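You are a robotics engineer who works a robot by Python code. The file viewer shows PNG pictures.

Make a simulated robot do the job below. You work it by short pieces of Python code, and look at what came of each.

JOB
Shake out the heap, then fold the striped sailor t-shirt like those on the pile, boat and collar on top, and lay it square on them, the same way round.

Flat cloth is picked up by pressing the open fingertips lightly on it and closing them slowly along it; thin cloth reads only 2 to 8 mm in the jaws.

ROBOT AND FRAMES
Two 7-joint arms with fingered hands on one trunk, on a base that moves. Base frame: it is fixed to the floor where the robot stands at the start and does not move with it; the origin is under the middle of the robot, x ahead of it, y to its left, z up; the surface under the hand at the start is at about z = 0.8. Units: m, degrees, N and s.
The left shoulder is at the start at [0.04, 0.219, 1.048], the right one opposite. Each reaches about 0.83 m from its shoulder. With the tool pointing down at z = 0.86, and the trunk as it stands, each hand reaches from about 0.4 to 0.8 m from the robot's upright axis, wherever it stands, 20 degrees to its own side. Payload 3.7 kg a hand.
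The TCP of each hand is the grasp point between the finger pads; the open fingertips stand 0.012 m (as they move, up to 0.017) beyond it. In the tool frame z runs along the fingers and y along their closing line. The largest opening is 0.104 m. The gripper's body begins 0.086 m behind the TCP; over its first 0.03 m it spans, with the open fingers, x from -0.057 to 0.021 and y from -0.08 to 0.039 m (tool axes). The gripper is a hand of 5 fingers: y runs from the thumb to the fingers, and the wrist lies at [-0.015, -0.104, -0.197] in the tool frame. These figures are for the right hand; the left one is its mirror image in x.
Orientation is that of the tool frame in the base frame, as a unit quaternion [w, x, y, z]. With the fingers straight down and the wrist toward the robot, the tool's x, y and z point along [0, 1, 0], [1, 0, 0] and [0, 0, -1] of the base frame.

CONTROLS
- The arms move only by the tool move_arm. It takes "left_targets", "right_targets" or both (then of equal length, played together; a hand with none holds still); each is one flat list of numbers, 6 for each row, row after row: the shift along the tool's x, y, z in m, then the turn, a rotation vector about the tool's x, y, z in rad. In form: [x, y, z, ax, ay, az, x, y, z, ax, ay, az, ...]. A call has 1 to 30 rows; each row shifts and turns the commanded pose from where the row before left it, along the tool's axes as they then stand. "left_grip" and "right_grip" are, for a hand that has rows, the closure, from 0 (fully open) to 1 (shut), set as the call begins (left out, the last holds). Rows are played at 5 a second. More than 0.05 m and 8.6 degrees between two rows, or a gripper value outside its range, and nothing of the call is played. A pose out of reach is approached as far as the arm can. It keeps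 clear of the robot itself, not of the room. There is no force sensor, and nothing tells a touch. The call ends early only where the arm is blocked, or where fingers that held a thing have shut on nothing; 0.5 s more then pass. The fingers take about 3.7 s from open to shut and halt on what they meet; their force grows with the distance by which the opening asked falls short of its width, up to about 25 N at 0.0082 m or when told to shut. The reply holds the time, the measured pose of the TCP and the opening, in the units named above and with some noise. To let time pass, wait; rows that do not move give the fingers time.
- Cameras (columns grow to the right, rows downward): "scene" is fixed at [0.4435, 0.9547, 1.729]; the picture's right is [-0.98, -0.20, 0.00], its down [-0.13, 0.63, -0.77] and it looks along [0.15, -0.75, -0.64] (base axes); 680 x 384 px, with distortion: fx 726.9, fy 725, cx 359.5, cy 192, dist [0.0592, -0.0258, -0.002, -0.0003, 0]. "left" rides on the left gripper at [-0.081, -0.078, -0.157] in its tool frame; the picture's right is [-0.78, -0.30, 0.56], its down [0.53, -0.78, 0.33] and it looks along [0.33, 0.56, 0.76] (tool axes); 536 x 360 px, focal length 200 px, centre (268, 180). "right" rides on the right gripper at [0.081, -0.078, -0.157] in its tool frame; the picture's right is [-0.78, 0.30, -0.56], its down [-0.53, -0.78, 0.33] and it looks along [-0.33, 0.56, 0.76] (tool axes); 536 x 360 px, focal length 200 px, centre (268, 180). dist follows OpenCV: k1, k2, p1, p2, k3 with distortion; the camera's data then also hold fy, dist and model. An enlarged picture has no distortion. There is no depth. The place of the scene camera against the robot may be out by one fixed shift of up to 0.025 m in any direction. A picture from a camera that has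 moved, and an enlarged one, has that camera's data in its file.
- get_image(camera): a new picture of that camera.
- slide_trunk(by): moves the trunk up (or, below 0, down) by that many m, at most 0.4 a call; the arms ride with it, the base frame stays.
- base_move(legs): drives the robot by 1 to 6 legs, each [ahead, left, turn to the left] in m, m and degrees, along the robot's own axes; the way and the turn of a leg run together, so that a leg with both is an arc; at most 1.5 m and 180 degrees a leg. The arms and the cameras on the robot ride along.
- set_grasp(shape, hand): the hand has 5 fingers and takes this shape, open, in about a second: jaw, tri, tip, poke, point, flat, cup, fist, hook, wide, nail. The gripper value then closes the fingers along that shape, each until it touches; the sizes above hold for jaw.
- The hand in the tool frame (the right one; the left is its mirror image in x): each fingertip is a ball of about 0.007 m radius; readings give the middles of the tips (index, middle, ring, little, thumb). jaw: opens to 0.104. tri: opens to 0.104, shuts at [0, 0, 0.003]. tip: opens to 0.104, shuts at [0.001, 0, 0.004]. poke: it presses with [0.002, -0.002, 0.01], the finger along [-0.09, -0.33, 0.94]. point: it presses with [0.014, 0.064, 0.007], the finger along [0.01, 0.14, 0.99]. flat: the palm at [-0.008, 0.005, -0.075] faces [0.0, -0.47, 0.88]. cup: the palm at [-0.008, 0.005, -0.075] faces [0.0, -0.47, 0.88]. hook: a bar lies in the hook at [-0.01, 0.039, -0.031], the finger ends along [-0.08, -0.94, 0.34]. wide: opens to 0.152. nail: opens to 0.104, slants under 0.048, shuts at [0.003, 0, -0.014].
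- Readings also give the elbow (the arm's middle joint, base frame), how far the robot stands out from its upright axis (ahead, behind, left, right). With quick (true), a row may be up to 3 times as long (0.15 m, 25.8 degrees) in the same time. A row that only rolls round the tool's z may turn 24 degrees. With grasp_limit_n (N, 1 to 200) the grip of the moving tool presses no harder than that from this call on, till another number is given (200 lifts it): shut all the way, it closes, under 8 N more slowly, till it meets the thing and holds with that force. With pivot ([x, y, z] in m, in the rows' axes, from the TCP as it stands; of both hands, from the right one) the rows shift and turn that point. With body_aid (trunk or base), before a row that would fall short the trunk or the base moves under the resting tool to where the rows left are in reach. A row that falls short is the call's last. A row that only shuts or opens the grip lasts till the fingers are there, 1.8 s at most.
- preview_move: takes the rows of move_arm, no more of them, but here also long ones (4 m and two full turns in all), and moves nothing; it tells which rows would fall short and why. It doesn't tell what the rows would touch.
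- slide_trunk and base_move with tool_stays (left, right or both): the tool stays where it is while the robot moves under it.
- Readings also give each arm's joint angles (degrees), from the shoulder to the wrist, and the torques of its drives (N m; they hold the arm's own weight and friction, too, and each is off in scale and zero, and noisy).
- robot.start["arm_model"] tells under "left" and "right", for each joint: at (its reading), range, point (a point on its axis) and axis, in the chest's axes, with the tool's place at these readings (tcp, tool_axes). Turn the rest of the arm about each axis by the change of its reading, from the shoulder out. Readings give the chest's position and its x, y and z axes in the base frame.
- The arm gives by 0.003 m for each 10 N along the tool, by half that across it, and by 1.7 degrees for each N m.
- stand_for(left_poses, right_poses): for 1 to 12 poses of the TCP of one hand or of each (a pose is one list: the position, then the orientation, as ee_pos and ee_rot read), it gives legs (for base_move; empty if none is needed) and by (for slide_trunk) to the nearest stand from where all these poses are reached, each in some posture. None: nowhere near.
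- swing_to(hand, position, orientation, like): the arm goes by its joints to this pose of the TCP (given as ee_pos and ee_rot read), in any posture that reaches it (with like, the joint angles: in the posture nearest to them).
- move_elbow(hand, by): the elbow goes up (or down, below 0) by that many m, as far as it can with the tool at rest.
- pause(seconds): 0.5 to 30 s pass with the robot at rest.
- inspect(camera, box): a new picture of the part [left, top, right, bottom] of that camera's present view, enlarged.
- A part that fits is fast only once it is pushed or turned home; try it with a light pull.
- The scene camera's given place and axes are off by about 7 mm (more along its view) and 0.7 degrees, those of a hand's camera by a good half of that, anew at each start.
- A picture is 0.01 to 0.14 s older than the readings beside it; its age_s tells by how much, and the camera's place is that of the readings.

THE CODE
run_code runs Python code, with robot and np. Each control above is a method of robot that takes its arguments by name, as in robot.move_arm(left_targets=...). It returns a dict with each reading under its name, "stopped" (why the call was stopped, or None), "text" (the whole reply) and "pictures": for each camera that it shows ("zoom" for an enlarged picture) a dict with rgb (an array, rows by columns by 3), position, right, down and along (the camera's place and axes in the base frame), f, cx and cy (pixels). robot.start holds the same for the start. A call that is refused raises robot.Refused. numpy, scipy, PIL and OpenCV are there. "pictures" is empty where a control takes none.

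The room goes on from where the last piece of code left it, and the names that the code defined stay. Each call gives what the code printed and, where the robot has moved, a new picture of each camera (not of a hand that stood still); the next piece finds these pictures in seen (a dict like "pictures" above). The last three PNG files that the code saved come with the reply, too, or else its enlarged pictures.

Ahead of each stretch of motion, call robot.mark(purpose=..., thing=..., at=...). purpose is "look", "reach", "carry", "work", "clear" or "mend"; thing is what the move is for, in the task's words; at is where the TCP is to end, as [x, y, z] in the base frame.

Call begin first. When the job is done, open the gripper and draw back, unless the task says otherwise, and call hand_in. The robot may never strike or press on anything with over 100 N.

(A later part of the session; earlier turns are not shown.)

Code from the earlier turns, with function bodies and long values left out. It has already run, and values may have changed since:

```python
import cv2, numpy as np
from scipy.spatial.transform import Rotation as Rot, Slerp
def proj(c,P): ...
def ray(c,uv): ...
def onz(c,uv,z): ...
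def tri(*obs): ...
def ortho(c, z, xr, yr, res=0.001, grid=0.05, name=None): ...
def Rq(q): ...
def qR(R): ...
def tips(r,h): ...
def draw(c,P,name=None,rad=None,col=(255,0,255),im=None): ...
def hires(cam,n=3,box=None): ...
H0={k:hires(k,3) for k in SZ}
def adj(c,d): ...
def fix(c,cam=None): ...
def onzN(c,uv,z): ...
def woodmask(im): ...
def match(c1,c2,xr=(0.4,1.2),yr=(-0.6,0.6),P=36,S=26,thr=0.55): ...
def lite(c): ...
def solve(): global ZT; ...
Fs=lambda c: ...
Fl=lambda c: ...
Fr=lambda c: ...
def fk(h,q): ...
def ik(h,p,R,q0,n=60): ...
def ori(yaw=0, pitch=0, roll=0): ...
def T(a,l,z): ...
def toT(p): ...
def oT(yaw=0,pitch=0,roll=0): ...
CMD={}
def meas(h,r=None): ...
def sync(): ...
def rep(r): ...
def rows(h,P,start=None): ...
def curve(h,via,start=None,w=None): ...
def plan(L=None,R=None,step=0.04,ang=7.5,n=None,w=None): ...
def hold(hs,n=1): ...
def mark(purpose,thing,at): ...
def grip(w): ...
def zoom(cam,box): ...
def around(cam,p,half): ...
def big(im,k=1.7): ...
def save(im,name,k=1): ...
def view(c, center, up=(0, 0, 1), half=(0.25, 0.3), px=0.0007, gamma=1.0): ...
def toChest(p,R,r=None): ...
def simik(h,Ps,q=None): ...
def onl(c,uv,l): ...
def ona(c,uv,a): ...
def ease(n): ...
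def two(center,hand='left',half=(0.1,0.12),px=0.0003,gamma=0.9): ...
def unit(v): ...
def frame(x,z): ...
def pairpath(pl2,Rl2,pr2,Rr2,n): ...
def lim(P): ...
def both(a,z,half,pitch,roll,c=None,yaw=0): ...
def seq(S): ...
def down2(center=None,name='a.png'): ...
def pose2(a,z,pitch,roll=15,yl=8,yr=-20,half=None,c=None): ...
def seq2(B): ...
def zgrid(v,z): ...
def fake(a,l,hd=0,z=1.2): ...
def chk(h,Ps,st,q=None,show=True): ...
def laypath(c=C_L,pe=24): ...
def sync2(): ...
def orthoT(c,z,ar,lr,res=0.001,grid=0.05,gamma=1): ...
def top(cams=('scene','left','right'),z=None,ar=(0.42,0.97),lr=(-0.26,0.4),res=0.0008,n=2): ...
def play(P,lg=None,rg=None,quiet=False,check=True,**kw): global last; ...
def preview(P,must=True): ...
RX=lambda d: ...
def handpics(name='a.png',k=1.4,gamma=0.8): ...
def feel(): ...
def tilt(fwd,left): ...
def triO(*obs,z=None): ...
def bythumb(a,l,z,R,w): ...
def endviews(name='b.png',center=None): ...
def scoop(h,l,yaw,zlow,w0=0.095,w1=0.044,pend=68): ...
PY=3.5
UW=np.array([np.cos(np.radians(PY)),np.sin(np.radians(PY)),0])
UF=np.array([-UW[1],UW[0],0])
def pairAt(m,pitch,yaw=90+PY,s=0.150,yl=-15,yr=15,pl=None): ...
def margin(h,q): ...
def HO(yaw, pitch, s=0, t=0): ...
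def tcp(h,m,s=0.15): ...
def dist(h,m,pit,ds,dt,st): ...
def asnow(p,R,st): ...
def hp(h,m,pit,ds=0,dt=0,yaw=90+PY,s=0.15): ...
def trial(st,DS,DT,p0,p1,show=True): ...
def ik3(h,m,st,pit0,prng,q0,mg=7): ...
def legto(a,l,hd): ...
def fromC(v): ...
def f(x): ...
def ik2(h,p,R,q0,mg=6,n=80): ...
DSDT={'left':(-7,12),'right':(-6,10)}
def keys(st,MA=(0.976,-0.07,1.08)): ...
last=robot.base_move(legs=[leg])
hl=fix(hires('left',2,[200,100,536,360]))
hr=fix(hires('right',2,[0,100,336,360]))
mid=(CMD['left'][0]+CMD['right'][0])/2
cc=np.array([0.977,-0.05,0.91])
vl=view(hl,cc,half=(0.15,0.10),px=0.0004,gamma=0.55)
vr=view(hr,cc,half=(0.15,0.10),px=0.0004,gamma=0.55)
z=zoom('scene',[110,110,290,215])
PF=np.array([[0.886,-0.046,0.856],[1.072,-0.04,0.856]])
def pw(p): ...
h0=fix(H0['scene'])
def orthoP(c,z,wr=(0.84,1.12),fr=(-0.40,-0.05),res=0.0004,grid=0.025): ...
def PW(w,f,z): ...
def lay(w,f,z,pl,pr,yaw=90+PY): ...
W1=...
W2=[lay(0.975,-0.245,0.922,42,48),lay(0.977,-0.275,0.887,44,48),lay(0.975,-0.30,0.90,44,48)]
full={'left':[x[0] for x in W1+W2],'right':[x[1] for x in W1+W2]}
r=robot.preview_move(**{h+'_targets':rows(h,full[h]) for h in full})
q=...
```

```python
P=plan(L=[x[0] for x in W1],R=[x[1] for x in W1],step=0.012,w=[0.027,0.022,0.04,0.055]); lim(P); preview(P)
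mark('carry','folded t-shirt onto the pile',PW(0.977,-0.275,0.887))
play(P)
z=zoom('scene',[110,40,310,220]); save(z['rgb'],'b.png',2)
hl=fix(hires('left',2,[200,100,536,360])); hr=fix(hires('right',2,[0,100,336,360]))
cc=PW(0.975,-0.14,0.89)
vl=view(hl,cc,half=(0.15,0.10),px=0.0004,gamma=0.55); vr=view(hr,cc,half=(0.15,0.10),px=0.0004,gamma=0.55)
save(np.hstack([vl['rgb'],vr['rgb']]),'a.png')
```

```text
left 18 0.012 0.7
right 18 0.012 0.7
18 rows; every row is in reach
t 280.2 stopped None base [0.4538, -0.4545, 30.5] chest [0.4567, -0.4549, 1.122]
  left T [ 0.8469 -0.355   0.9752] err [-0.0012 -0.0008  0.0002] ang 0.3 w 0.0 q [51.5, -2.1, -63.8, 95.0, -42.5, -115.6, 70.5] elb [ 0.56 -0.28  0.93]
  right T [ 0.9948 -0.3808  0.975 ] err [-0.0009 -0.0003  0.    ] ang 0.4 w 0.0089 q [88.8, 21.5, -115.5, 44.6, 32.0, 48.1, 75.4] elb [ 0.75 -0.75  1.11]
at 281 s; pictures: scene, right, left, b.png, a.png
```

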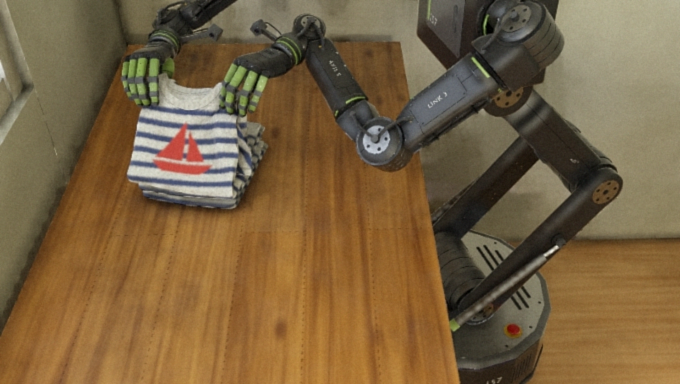

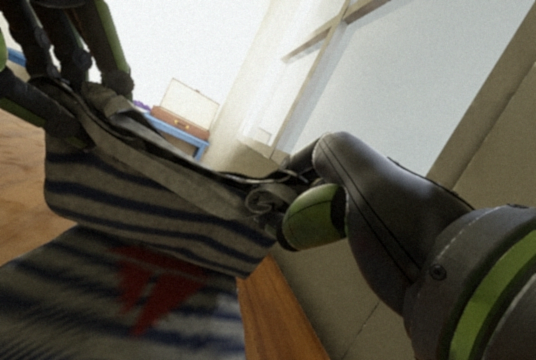

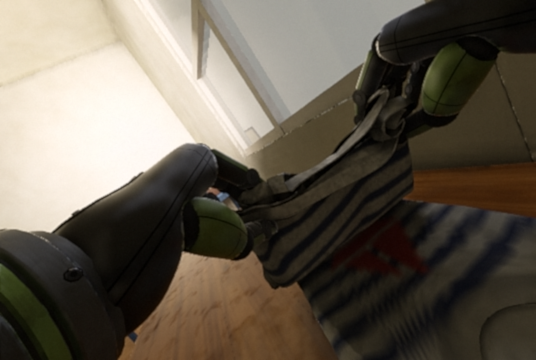

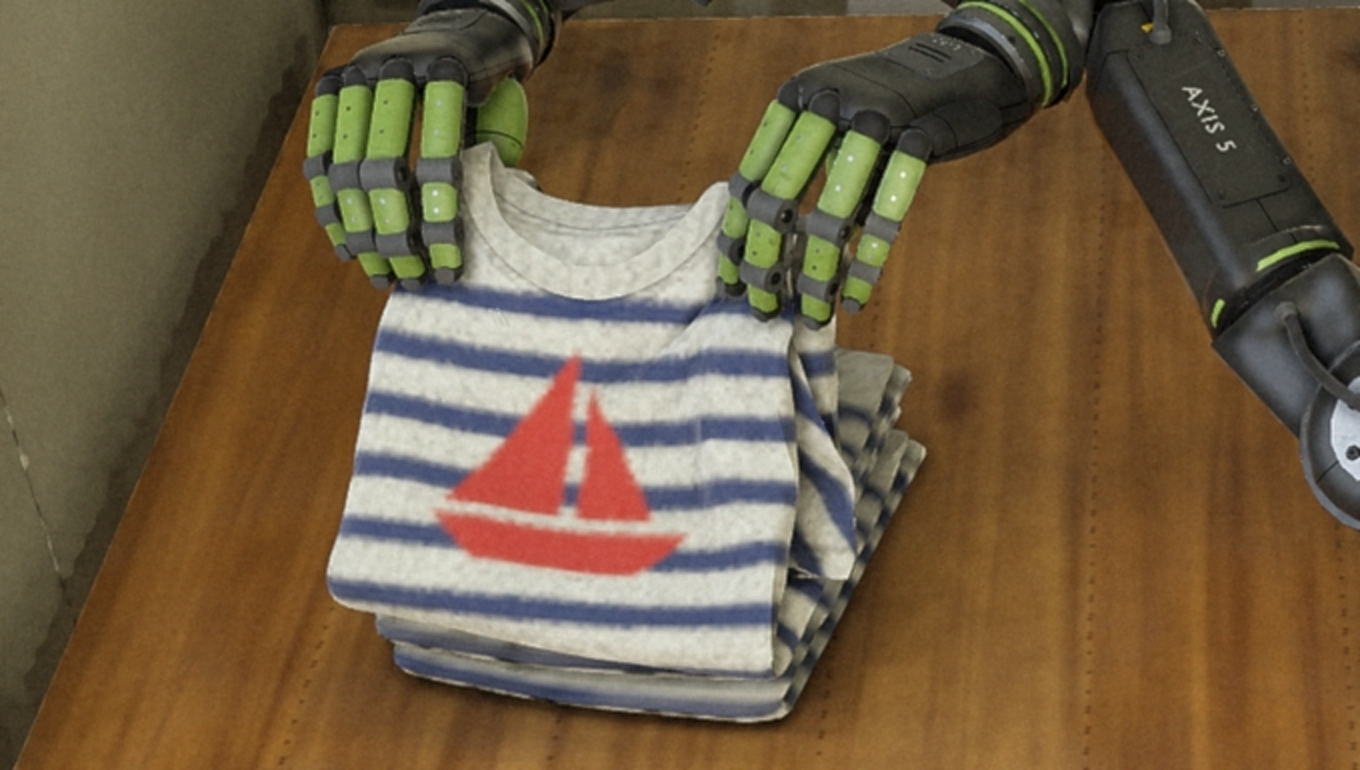

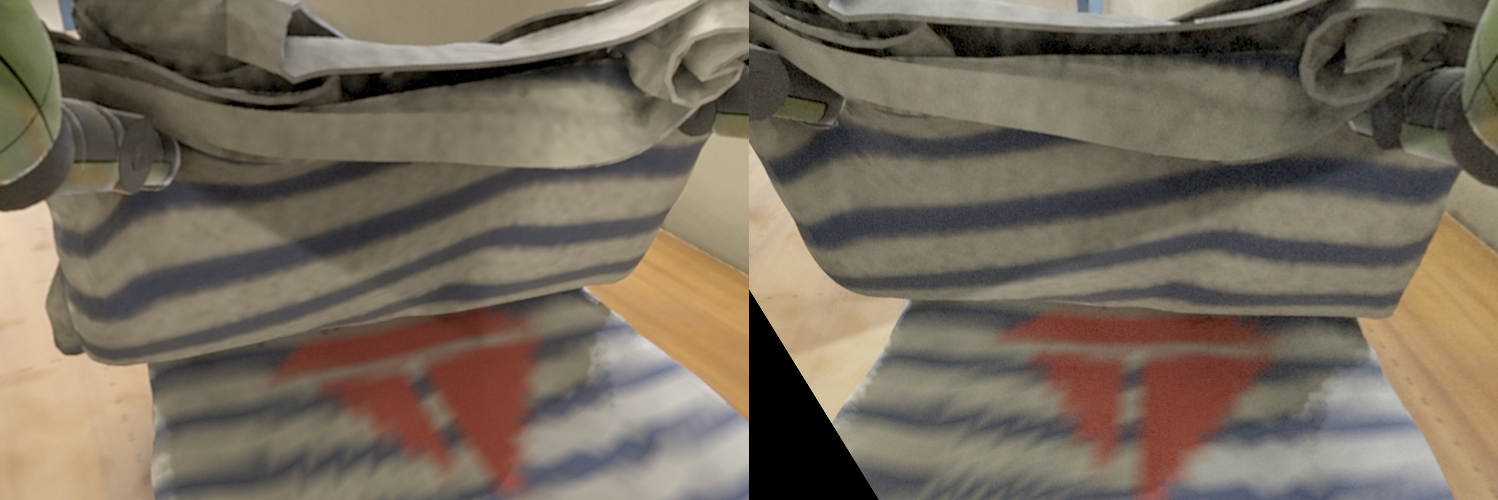

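```python
for zz in(0.86,0.87,0.88): print(zz,[pw(onz(z,uv,zz)) for uv in[(386,334),(165,292),(172,303)]])
print(pw(tri((vl,(95,357)),(vr,(100,290)))[0]),pw(tri((vl,(630,275)),(vr,(640,317)))[0]))
save(orthoP(z,0.872,fr=(-0.30,-0.03)),'a.png')
d=zoom('scene',[120,150,290,220]); d0=h0
Pp=PW(0.975,-0.11,0.83); save(np.vstack([view(d,Pp,half=(0.15,0.05),px=0.0003)['rgb'],view(d0,Pp,half=(0.15,0.05),px=0.0003)['rgb']]),'b.png')
```

```text
0.86 [array([ 0.8733, -0.0789,  0.86  ]), array([ 1.0858, -0.1089,  0.86  ]), array([ 1.0736, -0.0946,  0.86  ])]
0.87 [array([ 0.8689, -0.0674,  0.87  ]), array([ 1.079, -0.097,  0.87 ]), array([ 1.0669, -0.0828,  0.87  ])]
0.88 [array([ 0.8646, -0.0558,  0.88  ]), array([ 1.0722, -0.0851,  0.88  ]), array([ 1.0603, -0.0711,  0.88  ])]
[ 0.8661 -0.1544  0.8757] [ 1.0698 -0.1767  0.8837]
at 284 s; pictures: a.png, b.png
```

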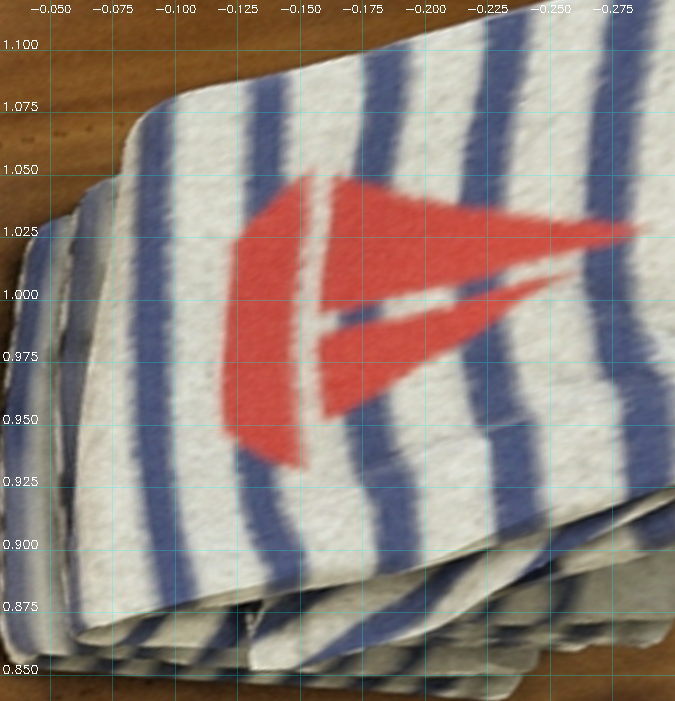

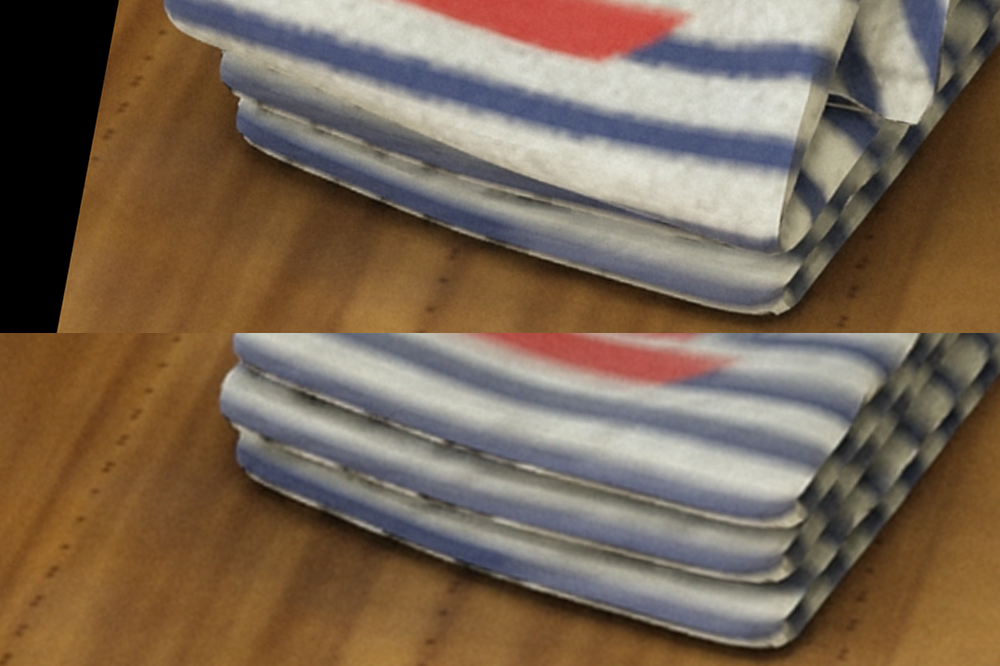

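```python
W2=[lay(0.974,-0.245,0.930,42,48,yaw=94.5),lay(0.976,-0.274,0.890,44,48,yaw=95)]
P=plan(L=[x[0] for x in W2],R=[x[1] for x in W2],step=0.011); lim(P); preview(P)
play(P)
z=zoom('scene',[110,40,310,220]); save(z['rgb'],'b.png',2)
save(np.hstack([orthoP(z,0.885,res=0.0005),orthoP(h0,0.864,res=0.0005)]),'c.png')
handpics('a.png',gamma=0.55)
```

```text
left 13 0.011 0.4
right 13 0.011 0.4
13 rows; every row is in reach
t 289.0 stopped None base [0.4538, -0.4545, 30.5] chest [0.4569, -0.4553, 1.1219]
  left T [ 0.8371 -0.4298  0.8902] err [-0.0016 -0.0001  0.0002] ang 0.1 w 0.0 q [43.8, -12.7, -72.9, 77.1, -50.5, -115.1, 82.4] elb [ 0.54 -0.35  0.9 ]
  right T [ 0.9848 -0.4518  0.8904] err [-0.0022  0.0003  0.0004] ang 0.1 w 0.0063 q [81.6, 27.5, -117.6, 44.0, 31.4, 55.9, 69.1] elb [ 0.75 -0.79  1.07]
at 290 s; pictures: scene, right, left, b.png, c.png, a.png
```

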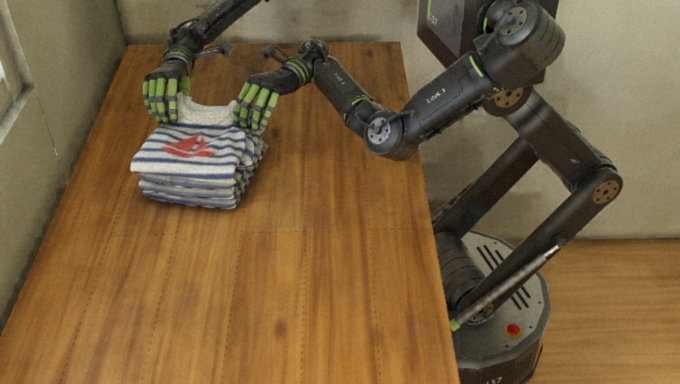

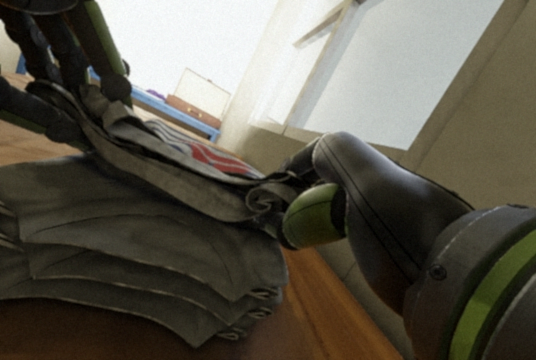

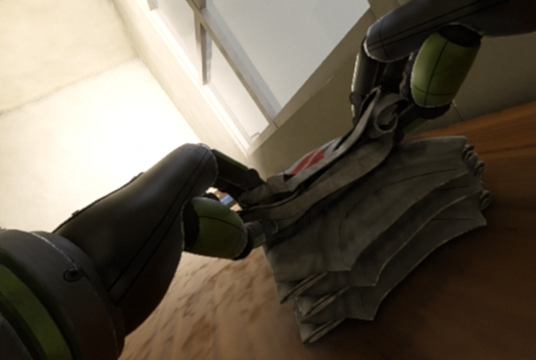

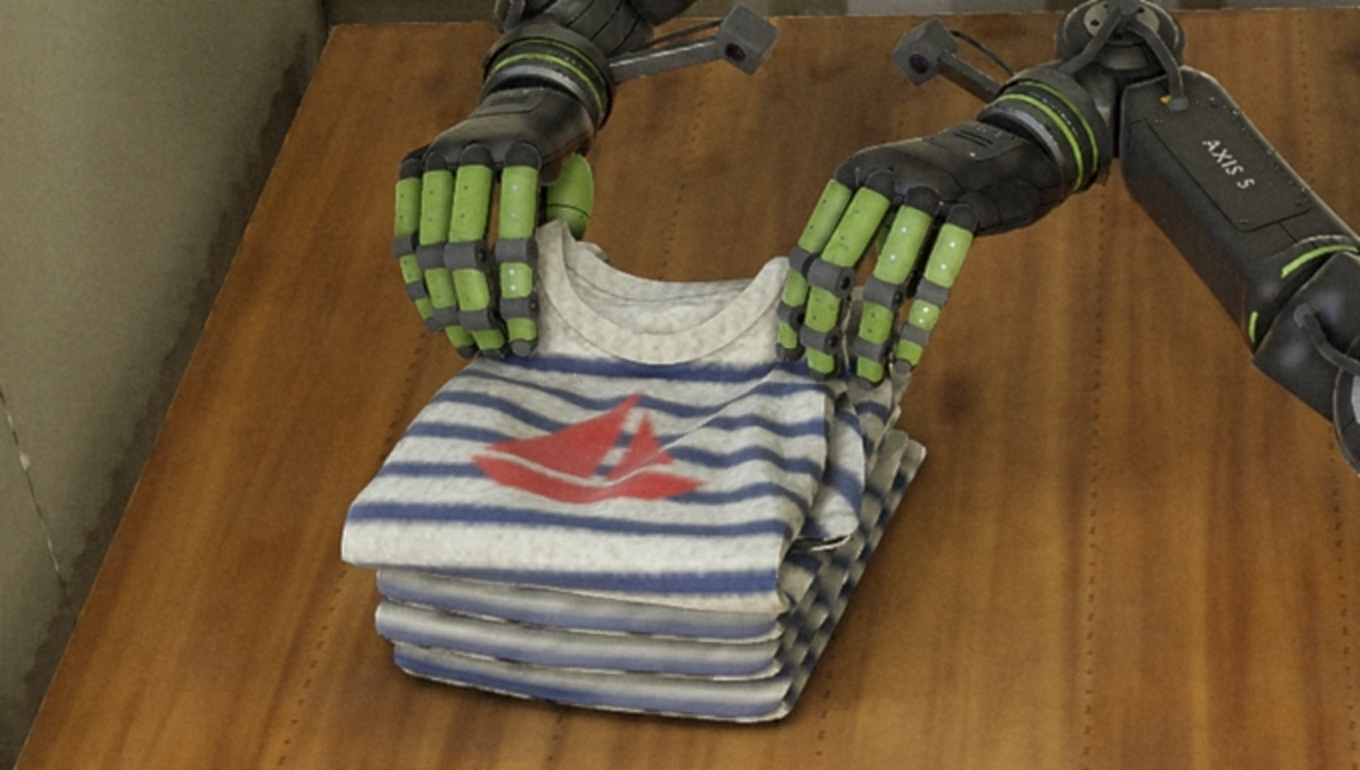

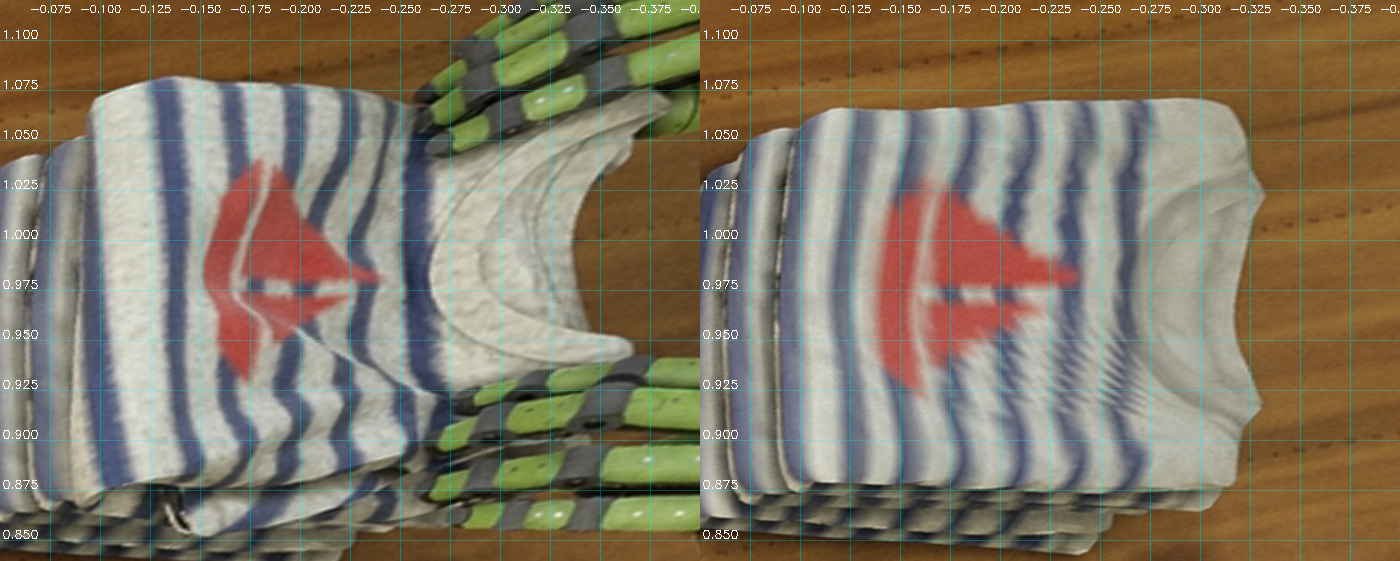

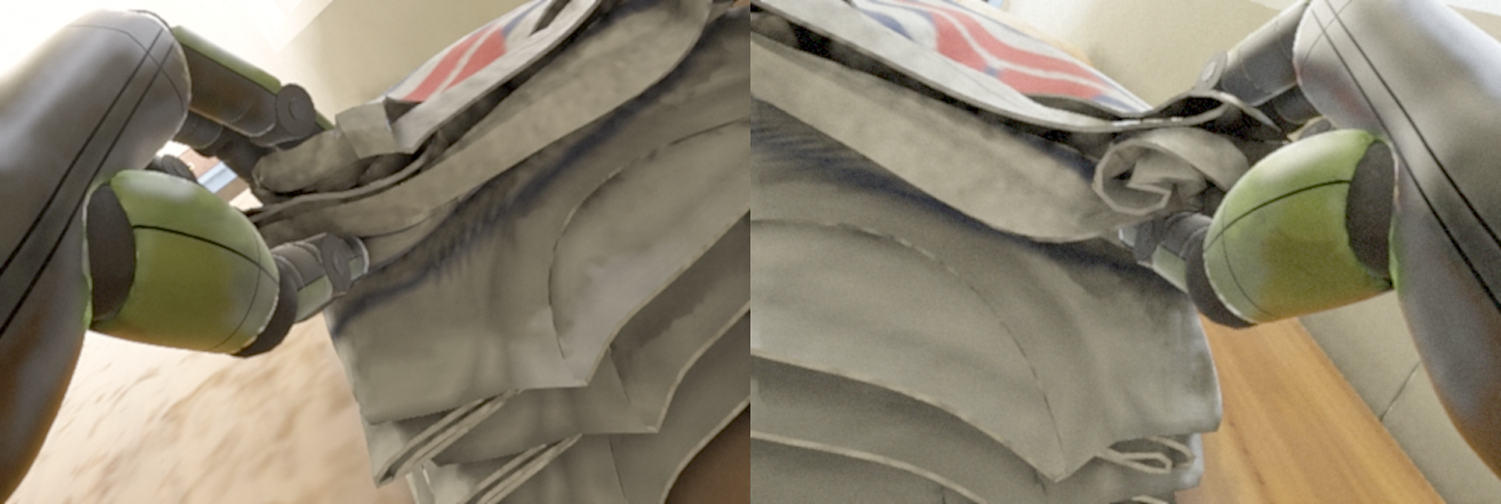

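```python
P={}
N=15
for h,back,side in(('left',0.068,-0.016),('right',0.074,0.0)):
    p0,R=CMD[h]; th0=p0+R.apply([0,-0.008,0.003]); seq=[]
    for k in range(1,N+1):
        w=min(0.07,0.028*(0.2*k+0.15)); u=np.clip((k-4)/(N-4),0,1); u=u*u*(3-2*u)*0.5+0.5*u*u
        th=th0-UF*back*u+UW*side*u+[0,0,0.001*min(1,k/3)]
        seq.append((th-R.apply([0,-0.008-w/2,0.003]),R))
    p1=seq[-1][0]
    for dz,db,ds in((0.008,0.006,0.002),(0.022,0.009,0.008),(0.042,0.010,0.018),(0.062,0.010,0.030),(0.076,0.010,0.040),(0.082,0.010,0.044)):
        seq.append((p1+[0,0,dz]-UF*db-UW*ds,R))
    P[h]=seq; print(h,pw(th0),[pw(s[0]) for s in seq[3::4]],pw(seq[-1][0]))
lim(P); preview(P)
q=np.array(last['left_joint angles'])
for k,(p,R) in enumerate(P['left']):
    q,e,pts=ik2('left',*toChest(p,R),q,mg=0.5)
    if k%4==2: print(k,'e %.3f'%e,q.round(0),'elb',toT(fromC(pts[3])).round(3))
```

```text
left [ 0.8999 -0.2789  0.8821] [array([ 0.9046, -0.2678,  0.9008]), array([ 0.9041, -0.2756,  0.9091]), array([ 0.8996, -0.3001,  0.9169]), array([ 0.8924, -0.3284,  0.9249]), array([ 0.8544, -0.3324,  0.9929])] [ 0.8504 -0.3324  0.9989]
right [ 1.0501 -0.2753  0.8821] [array([ 1.0517, -0.263 ,  0.9008]), array([ 1.0524, -0.2715,  0.909 ]), array([ 1.053 , -0.2982,  0.9167]), array([ 1.051 , -0.3284,  0.9247]), array([ 1.013 , -0.3324,  0.9927])] [ 1.009  -0.3324  0.9987]
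left 21 0.023 0.0
right 21 0.023 0.0
21 rows; left hand would fall short: row 12, 13, 14, 15, 16, 17, 18, 19, 20, 21 (row 12: the arm would meet the robot's body; short by 0.007 m and 0.0 degrees; no clear posture reaches the last pose from here; it does with the base -0.071 m ahead and -0.071 to the left; it does with the tool turned by [-14.0, 6.0, -1.0] degrees about the base axes; with body_aid the robot looks for a place from which the rows are in reach)
Traceback (most recent call last):
  File "code118", line 13, in <module>
    lim(P); preview(P)
            ~~~~~~~^^^
  File "code60", line 19, in preview
    if must and 'every row is in reach' not in t: raise RuntimeError('not in reach')
                                                  ^^^^^^^^^^^^^^^^^^^^^^^^^^^^^^^^^^
RuntimeError: not in reach
at 293 s; pictures: scene
```

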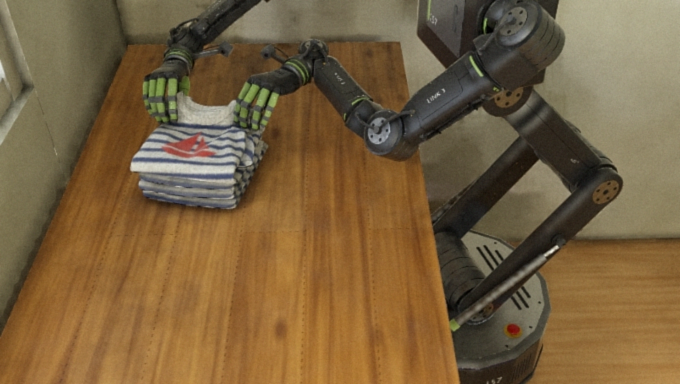

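```python
P={}
for h,back,side,yw in(('left',0.066,-0.018,-22),('right',0.074,0.0,-6)):
    p0,R0_=CMD[h]; th0=p0+R0_.apply([0,-0.008,0.003]); seq=[]
    for k in range(1,N+1):
        w=min(0.07,0.028*(0.2*k+0.15)); u=np.clip((k-4)/(N-4),0,1); u=u*u*(3-2*u)*0.5+0.5*u*u
        R=Rot.from_euler('z',yw*u,degrees=True)*R0_
        th=th0-UF*back*u+UW*side*u+[0,0,0.001*min(1,k/3)]
        seq.append((th-R.apply([0,-0.008-w/2,0.003]),R))
    p1,R1=seq[-1]
    for dz,db,ds in((0.008,0.005,0.002),(0.022,0.007,0.008),(0.042,0.007,0.018),(0.062,0.005,0.030),(0.076,0.003,0.040),(0.082,0.002,0.044)):
        seq.append((p1+[0,0,dz]-UF*db-UW*ds,Rot.from_euler('z',-10*ds/0.044,degrees=True)*R1))
    P[h]=seq; print(h,pw(th0),[pw(s[0]) for s in seq[3::4]],pw(seq[-1][0]))
lim(P); preview(P,must=False)
q=np.array(last['left_joint angles'])
for k,(p,R) in enumerate(P['left']):
    q,e,pts=ik2('left',*toChest(p,R),q,mg=0.5)
    cl=p+R.apply([-0.081,-0.078,-0.157]); cr=P['right'][k][0]+P['right'][k][1].apply([0.081,-0.078,-0.157])
    if k%4==2 or k==20: print(k,'e %.3f'%e,q.round(0),'elb',toT(fromC(pts[3])).round(3),'cam gap %.3f'%np.linalg.norm(cl-cr),'little tip',pw(p+R.apply([0.043,0.04,-0.015])))
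```

```text
left [ 0.8999 -0.2789  0.8821] [array([ 0.9046, -0.2678,  0.9008]), array([ 0.9052, -0.2758,  0.9091]), array([ 0.9042, -0.3023,  0.9169]), array([ 0.8988, -0.3311,  0.9249]), array([ 0.8608, -0.3291,  0.9929])] [ 0.8568 -0.3281  0.9989]
right [ 1.0501 -0.2753  0.8821] [array([ 1.0517, -0.263 ,  0.9008]), array([ 1.0528, -0.2715,  0.909 ]), array([ 1.0548, -0.2984,  0.9167]), array([ 1.0538, -0.3278,  0.9247]), array([ 1.0158, -0.3258,  0.9927])] [ 1.0118 -0.3248  0.9987]
left 21 0.023 2.7
right 21 0.023 2.7
21 rows; every row is in reach
2 e 0.000 [  45.  -12.  -72.   78.  -50. -114.   81.] elb [ 0.546 -0.345  0.908] cam gap 0.091 little tip [ 0.8707 -0.2361  0.937 ]
6 e 0.000 [  45.  -11.  -72.   81.  -49. -113.   79.] elb [ 0.546 -0.337  0.908] cam gap 0.097 little tip [ 0.8739 -0.2365  0.9453]
10 e 0.000 [  45.   -8.  -74.   89.  -47. -109.   77.] elb [ 0.542 -0.324  0.903] cam gap 0.122 little tip [ 0.8792 -0.2551  0.9536]
14 e 0.000 [  44.   -6.  -77.   96.  -45. -105.   75.] elb [ 0.536 -0.315  0.898] cam gap 0.149 little tip [ 0.8826 -0.2827  0.9551]
18 e 0.000 [  47.   -3.  -75.  112.  -42. -108.   65.] elb [ 0.545 -0.295  0.91 ] cam gap 0.150 little tip [ 0.8579 -0.2859  1.0171]
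20 e 0.000 [  48.   -1.  -74.  118.  -39. -109.   61.] elb [ 0.547 -0.283  0.914] cam gap 0.150 little tip [ 0.8464 -0.2822  1.0371]
at 294 s; pictures: scene
```

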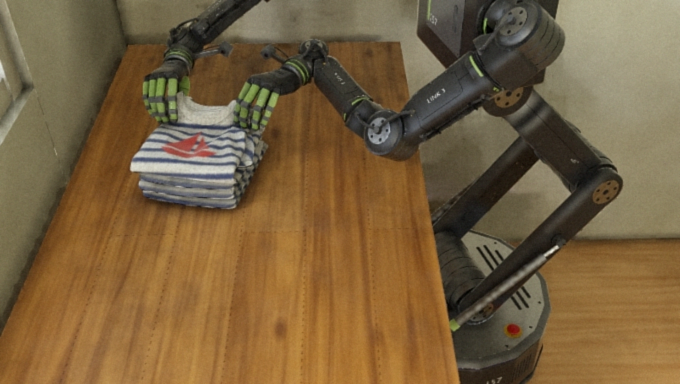

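```python
P={}
for h,back,side,yw in(('left',0.072,-0.018,-24),('right',0.080,0.0,-6)):
    p0,R0_=CMD[h]; th0=p0+R0_.apply([0,-0.008,0.003]); seq=[]
    for k in range(1,17):
        w=min(0.07,0.028*(0.2*k+0.15)); u=np.clip((k-4)/12,0,1); u=u*u*(3-2*u)
        R=Rot.from_euler('z',yw*u,degrees=True)*R0_
        th=th0-UF*back*u+UW*side*u+[0,0,0.001*min(1,k/3)]
        seq.append((th-R.apply([0,-0.008-w/2,0.003]),R))
    P[h]=seq
lim(P); preview(P)
mark('clear','folded t-shirt on the pile',(P['left'][-1][0]+P['right'][-1][0])/2)
play(P,lg=grip(0.07),rg=grip(0.07))
for h in P: print(h,pw(tips(last,h)[4]))
z=zoom('scene',[110,40,310,220]); save(z['rgb'],'b.png',2)
a=zoom('left',[200,120,536,360]); b=zoom('right',[0,120,336,360]); save((255*(np.hstack([a['rgb'],b['rgb']])/255.)**0.6).astype(np.uint8),'a.png',1.6)
```

```text
left 16 0.008 3.0
right 16 0.008 0.7
16 rows; every row is in reach
t 297.9 stopped None base [0.4538, -0.4545, 30.5] chest [0.4567, -0.4556, 1.1226]
  left T [ 0.8272 -0.4866  0.9168] err [-0.002  -0.001  -0.0001] ang 0.2 w 0.0688 q [49.6, -4.8, -83.3, 96.8, -38.4, -108.3, 80.3] elb [ 0.55 -0.3   0.92]
  right T [ 0.9796 -0.5089  0.9169] err [-0.0021 -0.0001  0.0002] ang 0.3 w 0.0714 q [86.3, 41.4, -116.6, 62.1, 31.6, 47.2, 66.1] elb [ 0.73 -0.86  1.1 ]
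left [ 0.8789 -0.3523  0.8822]
right [ 1.0486 -0.3558  0.8834]
at 298 s; pictures: scene, right, left, b.png, a.png
```

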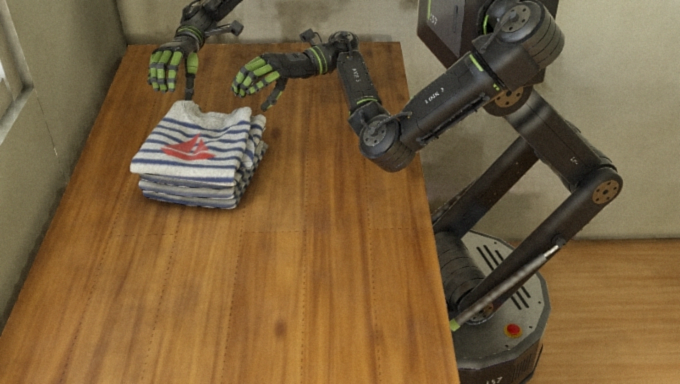

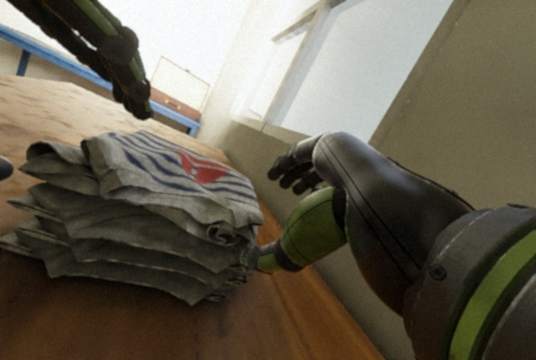

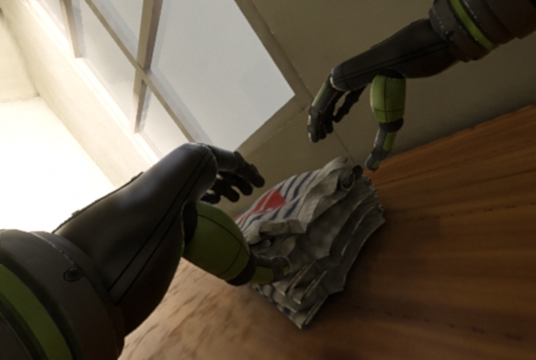

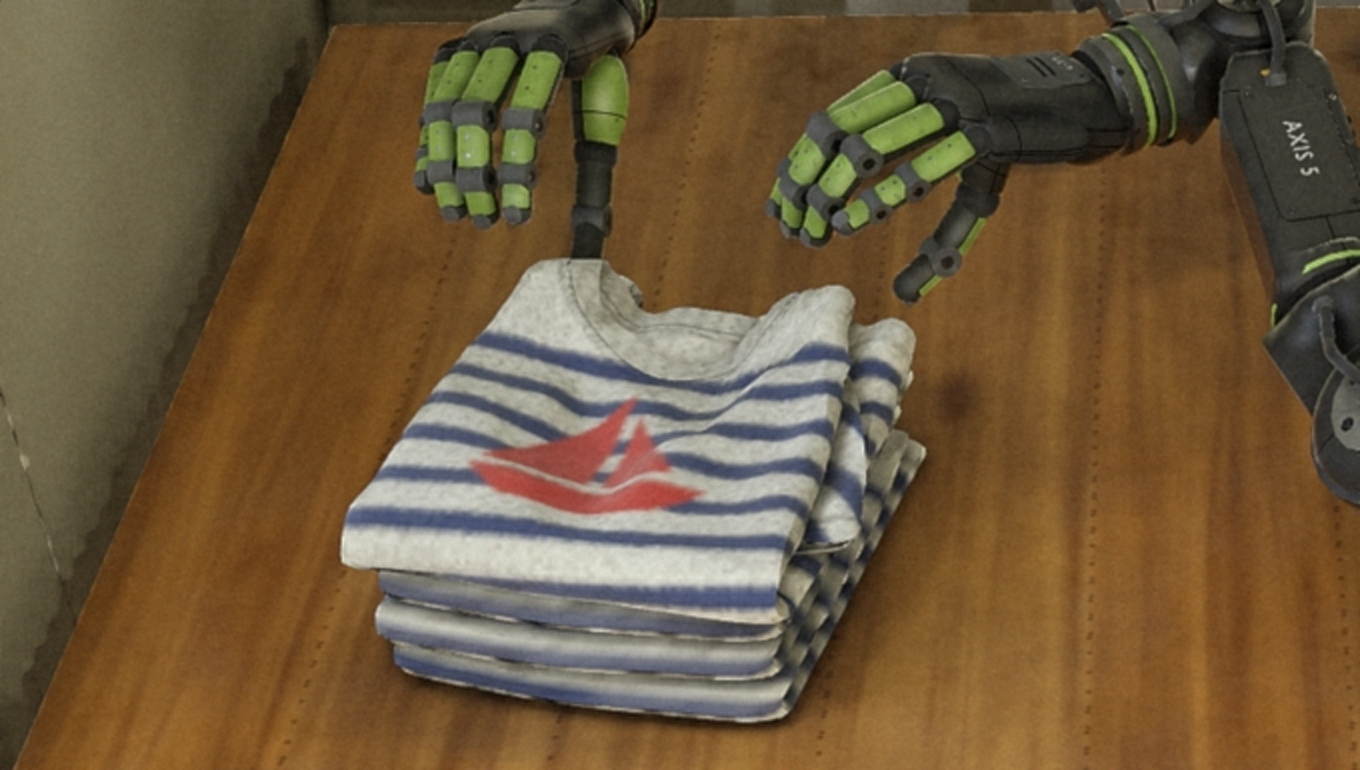

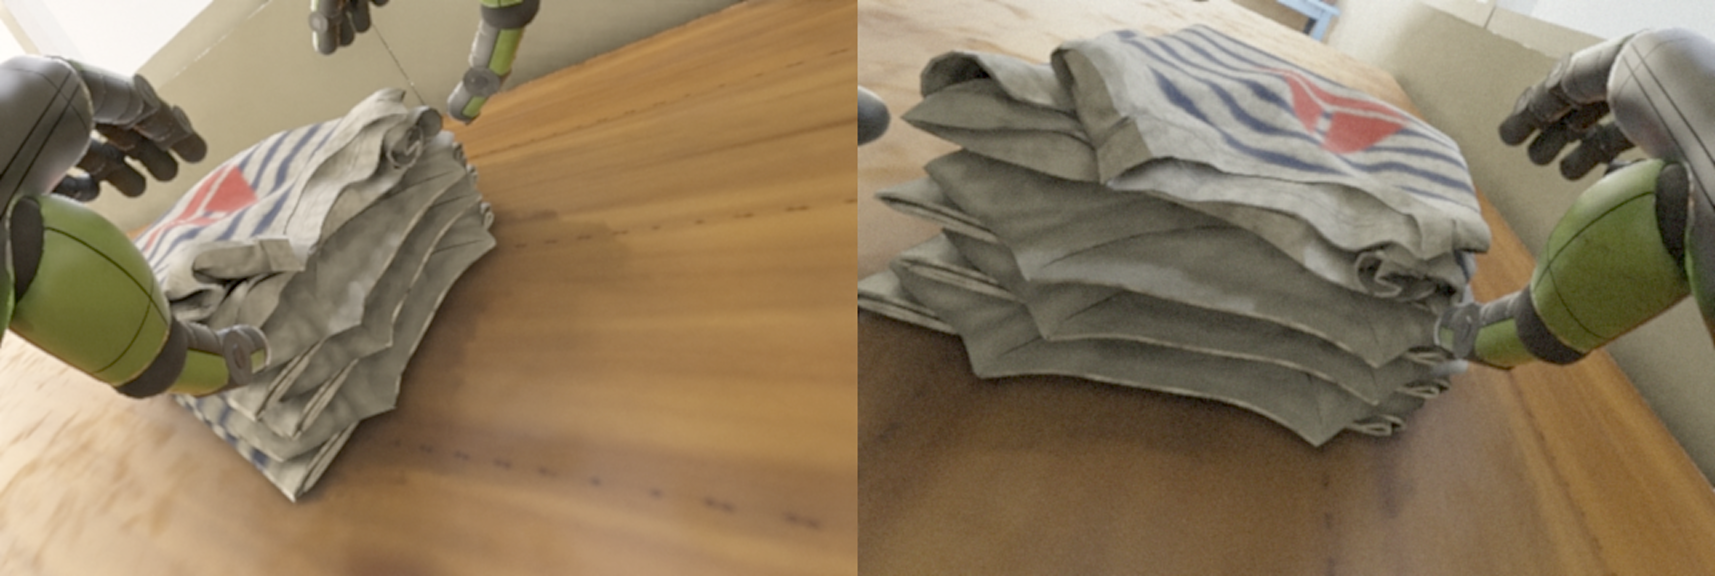

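```python
hl=fix(hires('left',2,[220,130,430,345])); hr=fix(hires('right',2,[0,110,290,330])); z=fix(hires('scene',2,[120,85,285,215]))
cc=PW(0.975,-0.29,0.87)
vl=view(hl,cc,half=(0.14,0.08),px=0.00028,gamma=0.55); vr=view(hr,cc,half=(0.14,0.08),px=0.00028,gamma=0.55)
save(np.vstack([vl['rgb'],vr['rgb']]),'a.png'); print(vl['rgb'].shape)
vs=view(z,PW(0.975,-0.22,0.87),half=(0.17,0.14),px=0.0003); save(vs['rgb'],'b.png')
save(np.hstack([orthoP(z,0.888,res=0.0005),orthoP(h0,0.864,res=0.0005)]),'c.png')
```

```text
(571, 1000, 3)
at 298 s; pictures: a.png, b.png, c.png
```

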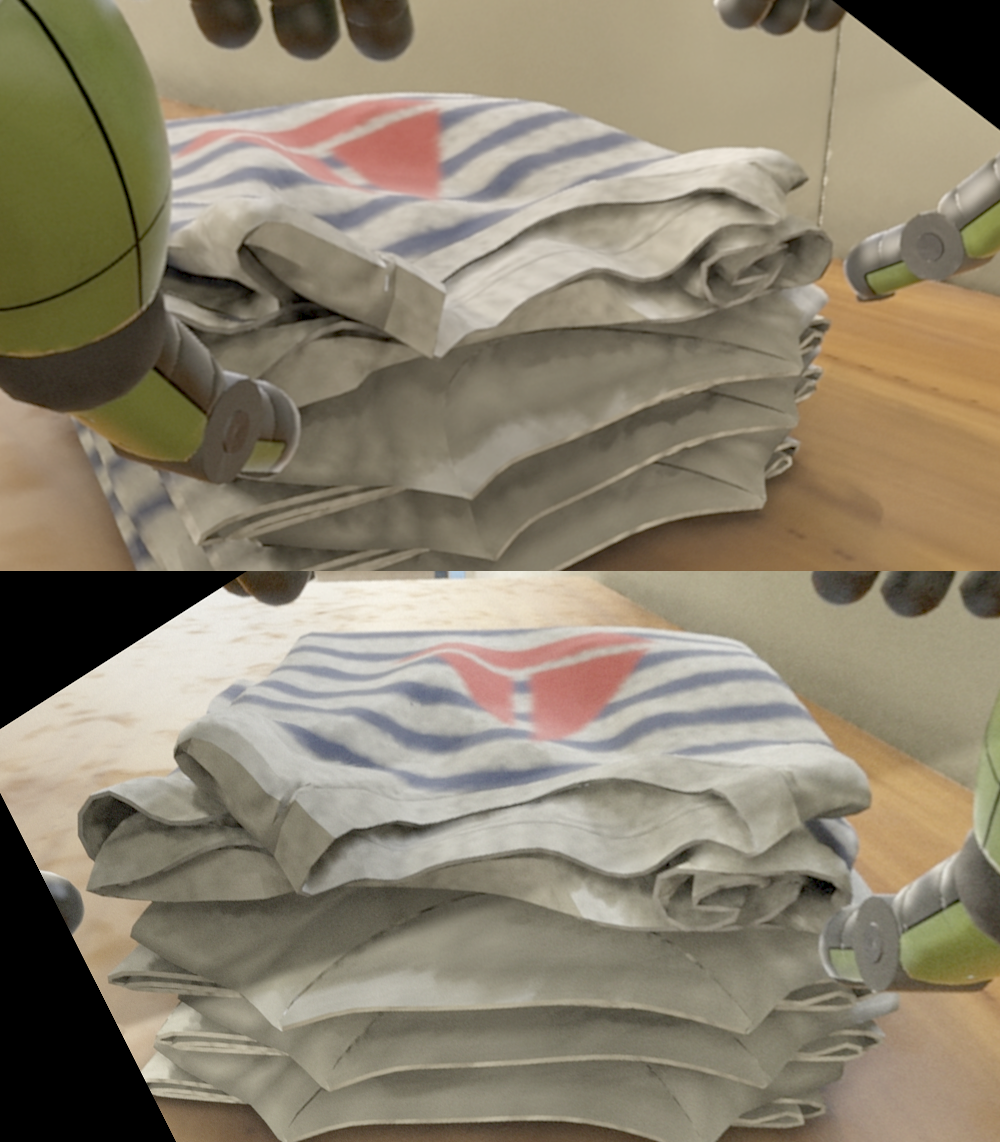

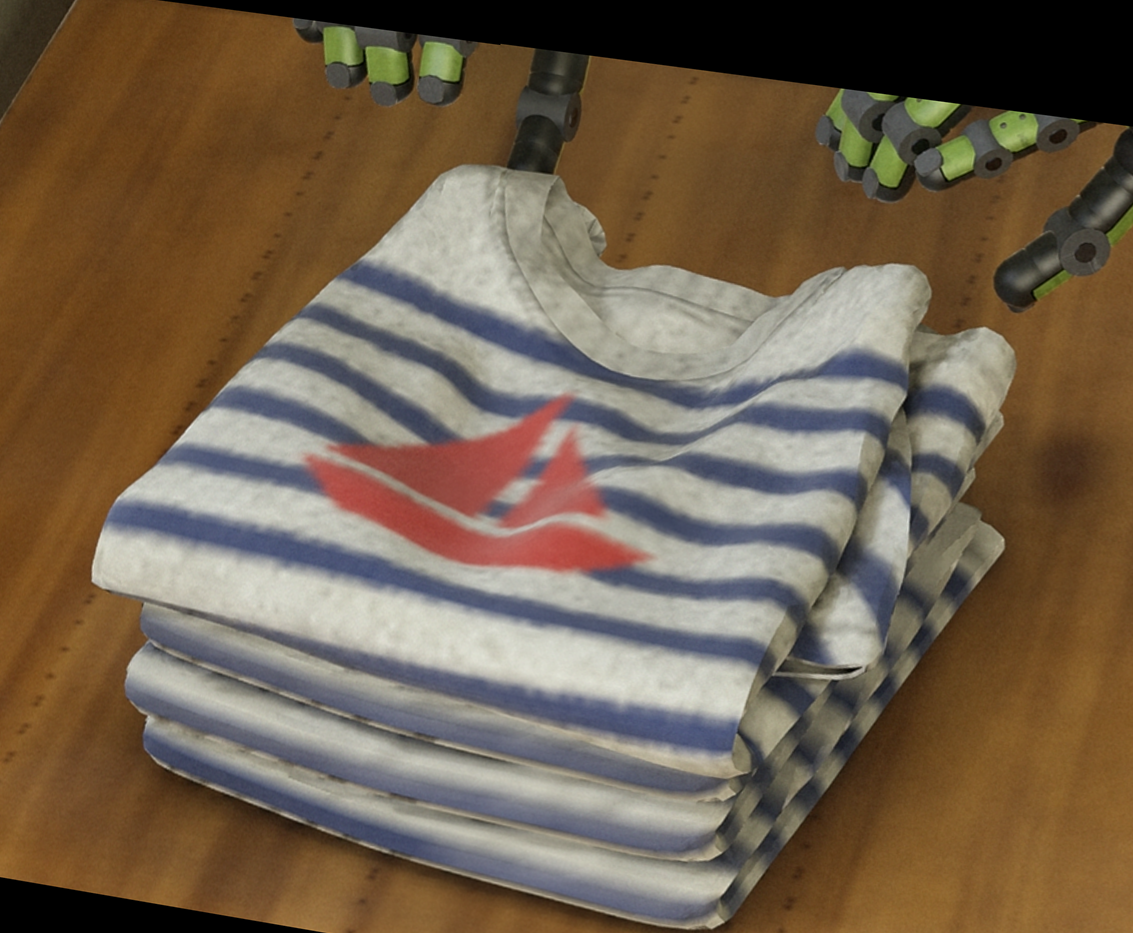

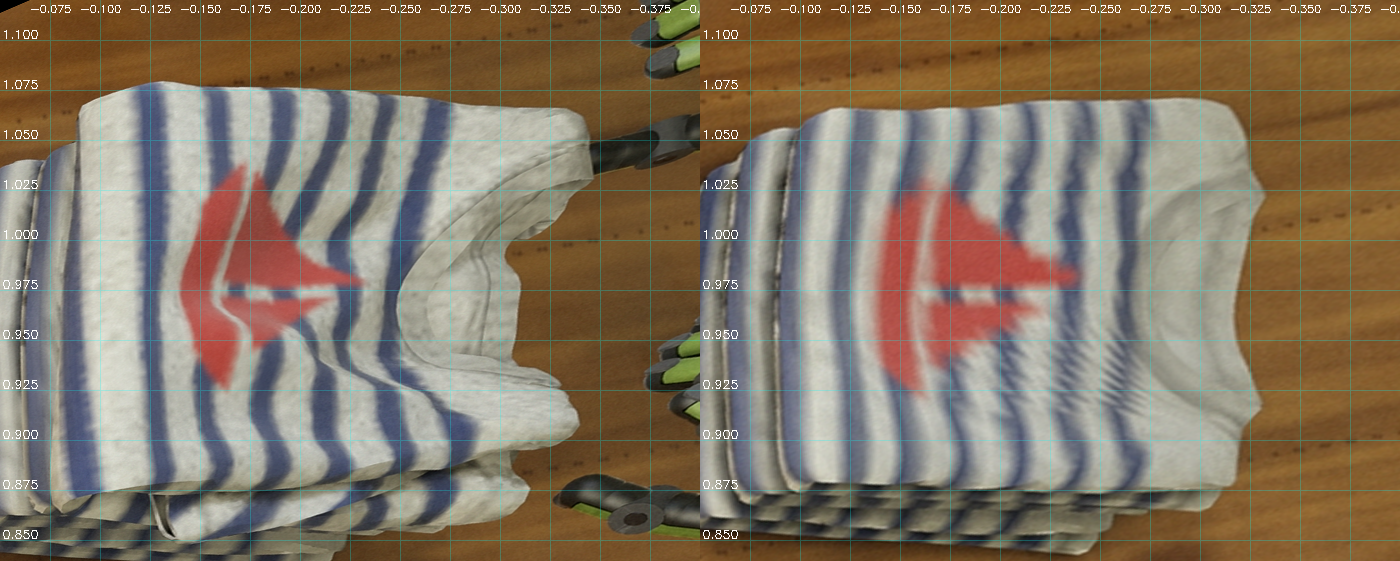

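```python
for nm,o in(('collar tip near',[(vl,(437,355)),(vr,(303,319))]),('collar front near',[(vl,(445,290)),(vr,(335,270))]),
 ('pile tip near',[(vl,(472,497)),(vr,(283,457))]),('pile tip far',[(vl,(800,375)),(vr,(748,460))]),
 ('pile2 tip near',[(vl,(497,557)),(vr,(332,518))]),('pile3 tip far',[(vl,(765,508)),(vr,(775,580))]),
 ('mast top',[(vl,(437,196)),(vr,(533,168)),(vs,(572,397))]),('big sail corner',[(vl,(440,110)),(vr,(645,78)),(vs,(327,447))]),
 ('small sail corner',[(vl,(235,140)),(vr,(440,84)),(vs,(607,513))]),('sail foot mid',[(vl,(335,148)),(vr,(530,107)),(vs,(478,513))]),
 ('near shoulder',[(vl,(243,240)),(vr,(177,182)),(vs,(928,290))]),('far shoulder',[(vl,(805,178)),(vr,(868,225)),(vs,(445,172))]),
 ('far collar tip',[(vl,(783,218)),(vr,(757,283))]),('roll',[(vl,(705,262)),(vr,(657,310))]),('hem near',[(vr,(88,318)),(vs,(1003,412))]),('hem near2',[(vr,(85,232)),(vs,(1010,340))])):
    p,e=tri(*o); print(nm,pw(p),e)
```

```text
collar tip near [ 0.9299 -0.3297  0.8776] [0.0025, 0.0025]
collar front near [ 0.9369 -0.3226  0.8883] [0.0014, 0.0014]
pile tip near [ 0.9267 -0.3479  0.8517] [0.0026, 0.0026]
pile tip far [ 1.032  -0.3485  0.8528] [0.0028, 0.0028]
pile2 tip near [ 0.9354 -0.3447  0.8309] [0.0025, 0.0025]
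pile3 tip far [ 1.0547 -0.3231  0.7895] [0.0033, 0.0033]
mast top [ 0.9835 -0.2386  0.8842] [0.0022, 0.0034, 0.0033]
big sail corner [ 1.0296 -0.1668  0.8977] [0.0028, 0.0037, 0.0015]
small sail corner [ 0.9451 -0.1694  0.8958] [0.0021, 0.0049, 0.0039]
sail foot mid [ 0.9831 -0.1673  0.887 ] [0.0017, 0.0031, 0.0027]
near shoulder [ 0.8948 -0.3064  0.9031] [0.0022, 0.0026, 0.003]
far shoulder [ 1.0596 -0.3213  0.8979] [0.0029, 0.0035, 0.0011]
far collar tip [ 1.0303 -0.3399  0.8941] [0.0016, 0.0016]
roll [ 1.0115 -0.3312  0.883 ] [0.0014, 0.0014]
hem near [ 0.8649 -0.3041  0.8661] [0.0004, 0.0004]
hem near2 [ 0.8667 -0.3042  0.8913] [0.0023, 0.0023]
at 298 s; pictures: none, as the robot has not moved
```

```python
(pl,Rl),(pr,Rr)=CMD['left'],CMD['right']
Lk=[(pl+[0,0,0.03]-UF*0.004-UW*0.014,Rot.from_euler('z',-4,degrees=True)*Rl),(T(0.73,-0.455,1.07),Rot.from_euler('z',-22,degrees=True)*Rl*Rot.from_euler('x',10,degrees=True))]
Rk=[(pr+[0,0,0.03]-UF*0.007,Rr*Rot.from_euler('x',2,degrees=True)),(T(0.965,-0.555,1.08),Rr*Rot.from_euler('x',20,degrees=True))]
P=plan(L=Lk,R=Rk,step=0.025,w=[0.04,0.15]); lim(P); preview(P)
for h in P:
    q=np.array(last[h+'_joint angles'])
    for k,(p,R) in enumerate(P[h]):
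        q,e,pts=ik2(h,*toChest(p,R),q,mg=0.5)
        if k%3==1 or k==len(P[h])-1: print(h,k,'e %.3f'%e,q.round(0),'elb',toT(fromC(pts[3])).round(3),'thumb',pw(p+R.apply([0,-0.043,0.003])))
print(min(np.linalg.norm(a[0]+a[1].apply([-0.081,-0.078,-0.157])-b[0]-b[1].apply([0.081,-0.078,-0.157])) for a,b in zip(P['left'],P['right'])))
```

```text
left 11 0.023 2.9
right 11 0.021 2.5
11 rows; every row is in reach
left 1 e 0.000 [  51.   -4.  -83.  101.  -37. -109.   78.] elb [ 0.557 -0.295  0.924] thumb [ 0.8743 -0.3532  0.899 ]
left 4 e 0.000 [  54.    0.  -78.  116.  -30. -110.   69.] elb [ 0.563 -0.271  0.937] thumb [ 0.843  -0.3506  0.9495]
left 7 e 0.000 [  57.    2.  -69.  130.  -19. -114.   59.] elb [ 0.569 -0.256  0.952] thumb [ 0.8017 -0.3421  1.0033]
left 10 e 0.000 [  45.   -8.  -51.  138.  -23. -114.   32.] elb [ 0.546 -0.317  0.908] thumb [ 0.7683 -0.331   1.0413]
right 1 e 0.000 [  90.   42. -118.   64.   30.   46.   69.] elb [ 0.733 -0.867  1.109] thumb [ 1.0502 -0.3594  0.8994]
right 4 e 0.000 [ 103.   44. -126.   68.   24.   44.   81.] elb [ 0.726 -0.877  1.161] thumb [ 1.0494 -0.3764  0.9534]
right 7 e 0.000 [ 117.   42. -135.   70.   17.   47.   95.] elb [ 0.713 -0.875  1.217] thumb [ 1.0464 -0.3974  1.0134]
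right 10 e 0.000 [ 125.   40. -141.   68.   13.   51.  104.] elb [ 0.701 -0.87   1.252] thumb [ 1.0431 -0.4137  1.0575]
0.15840980461715468
at 298 s; pictures: scene
```

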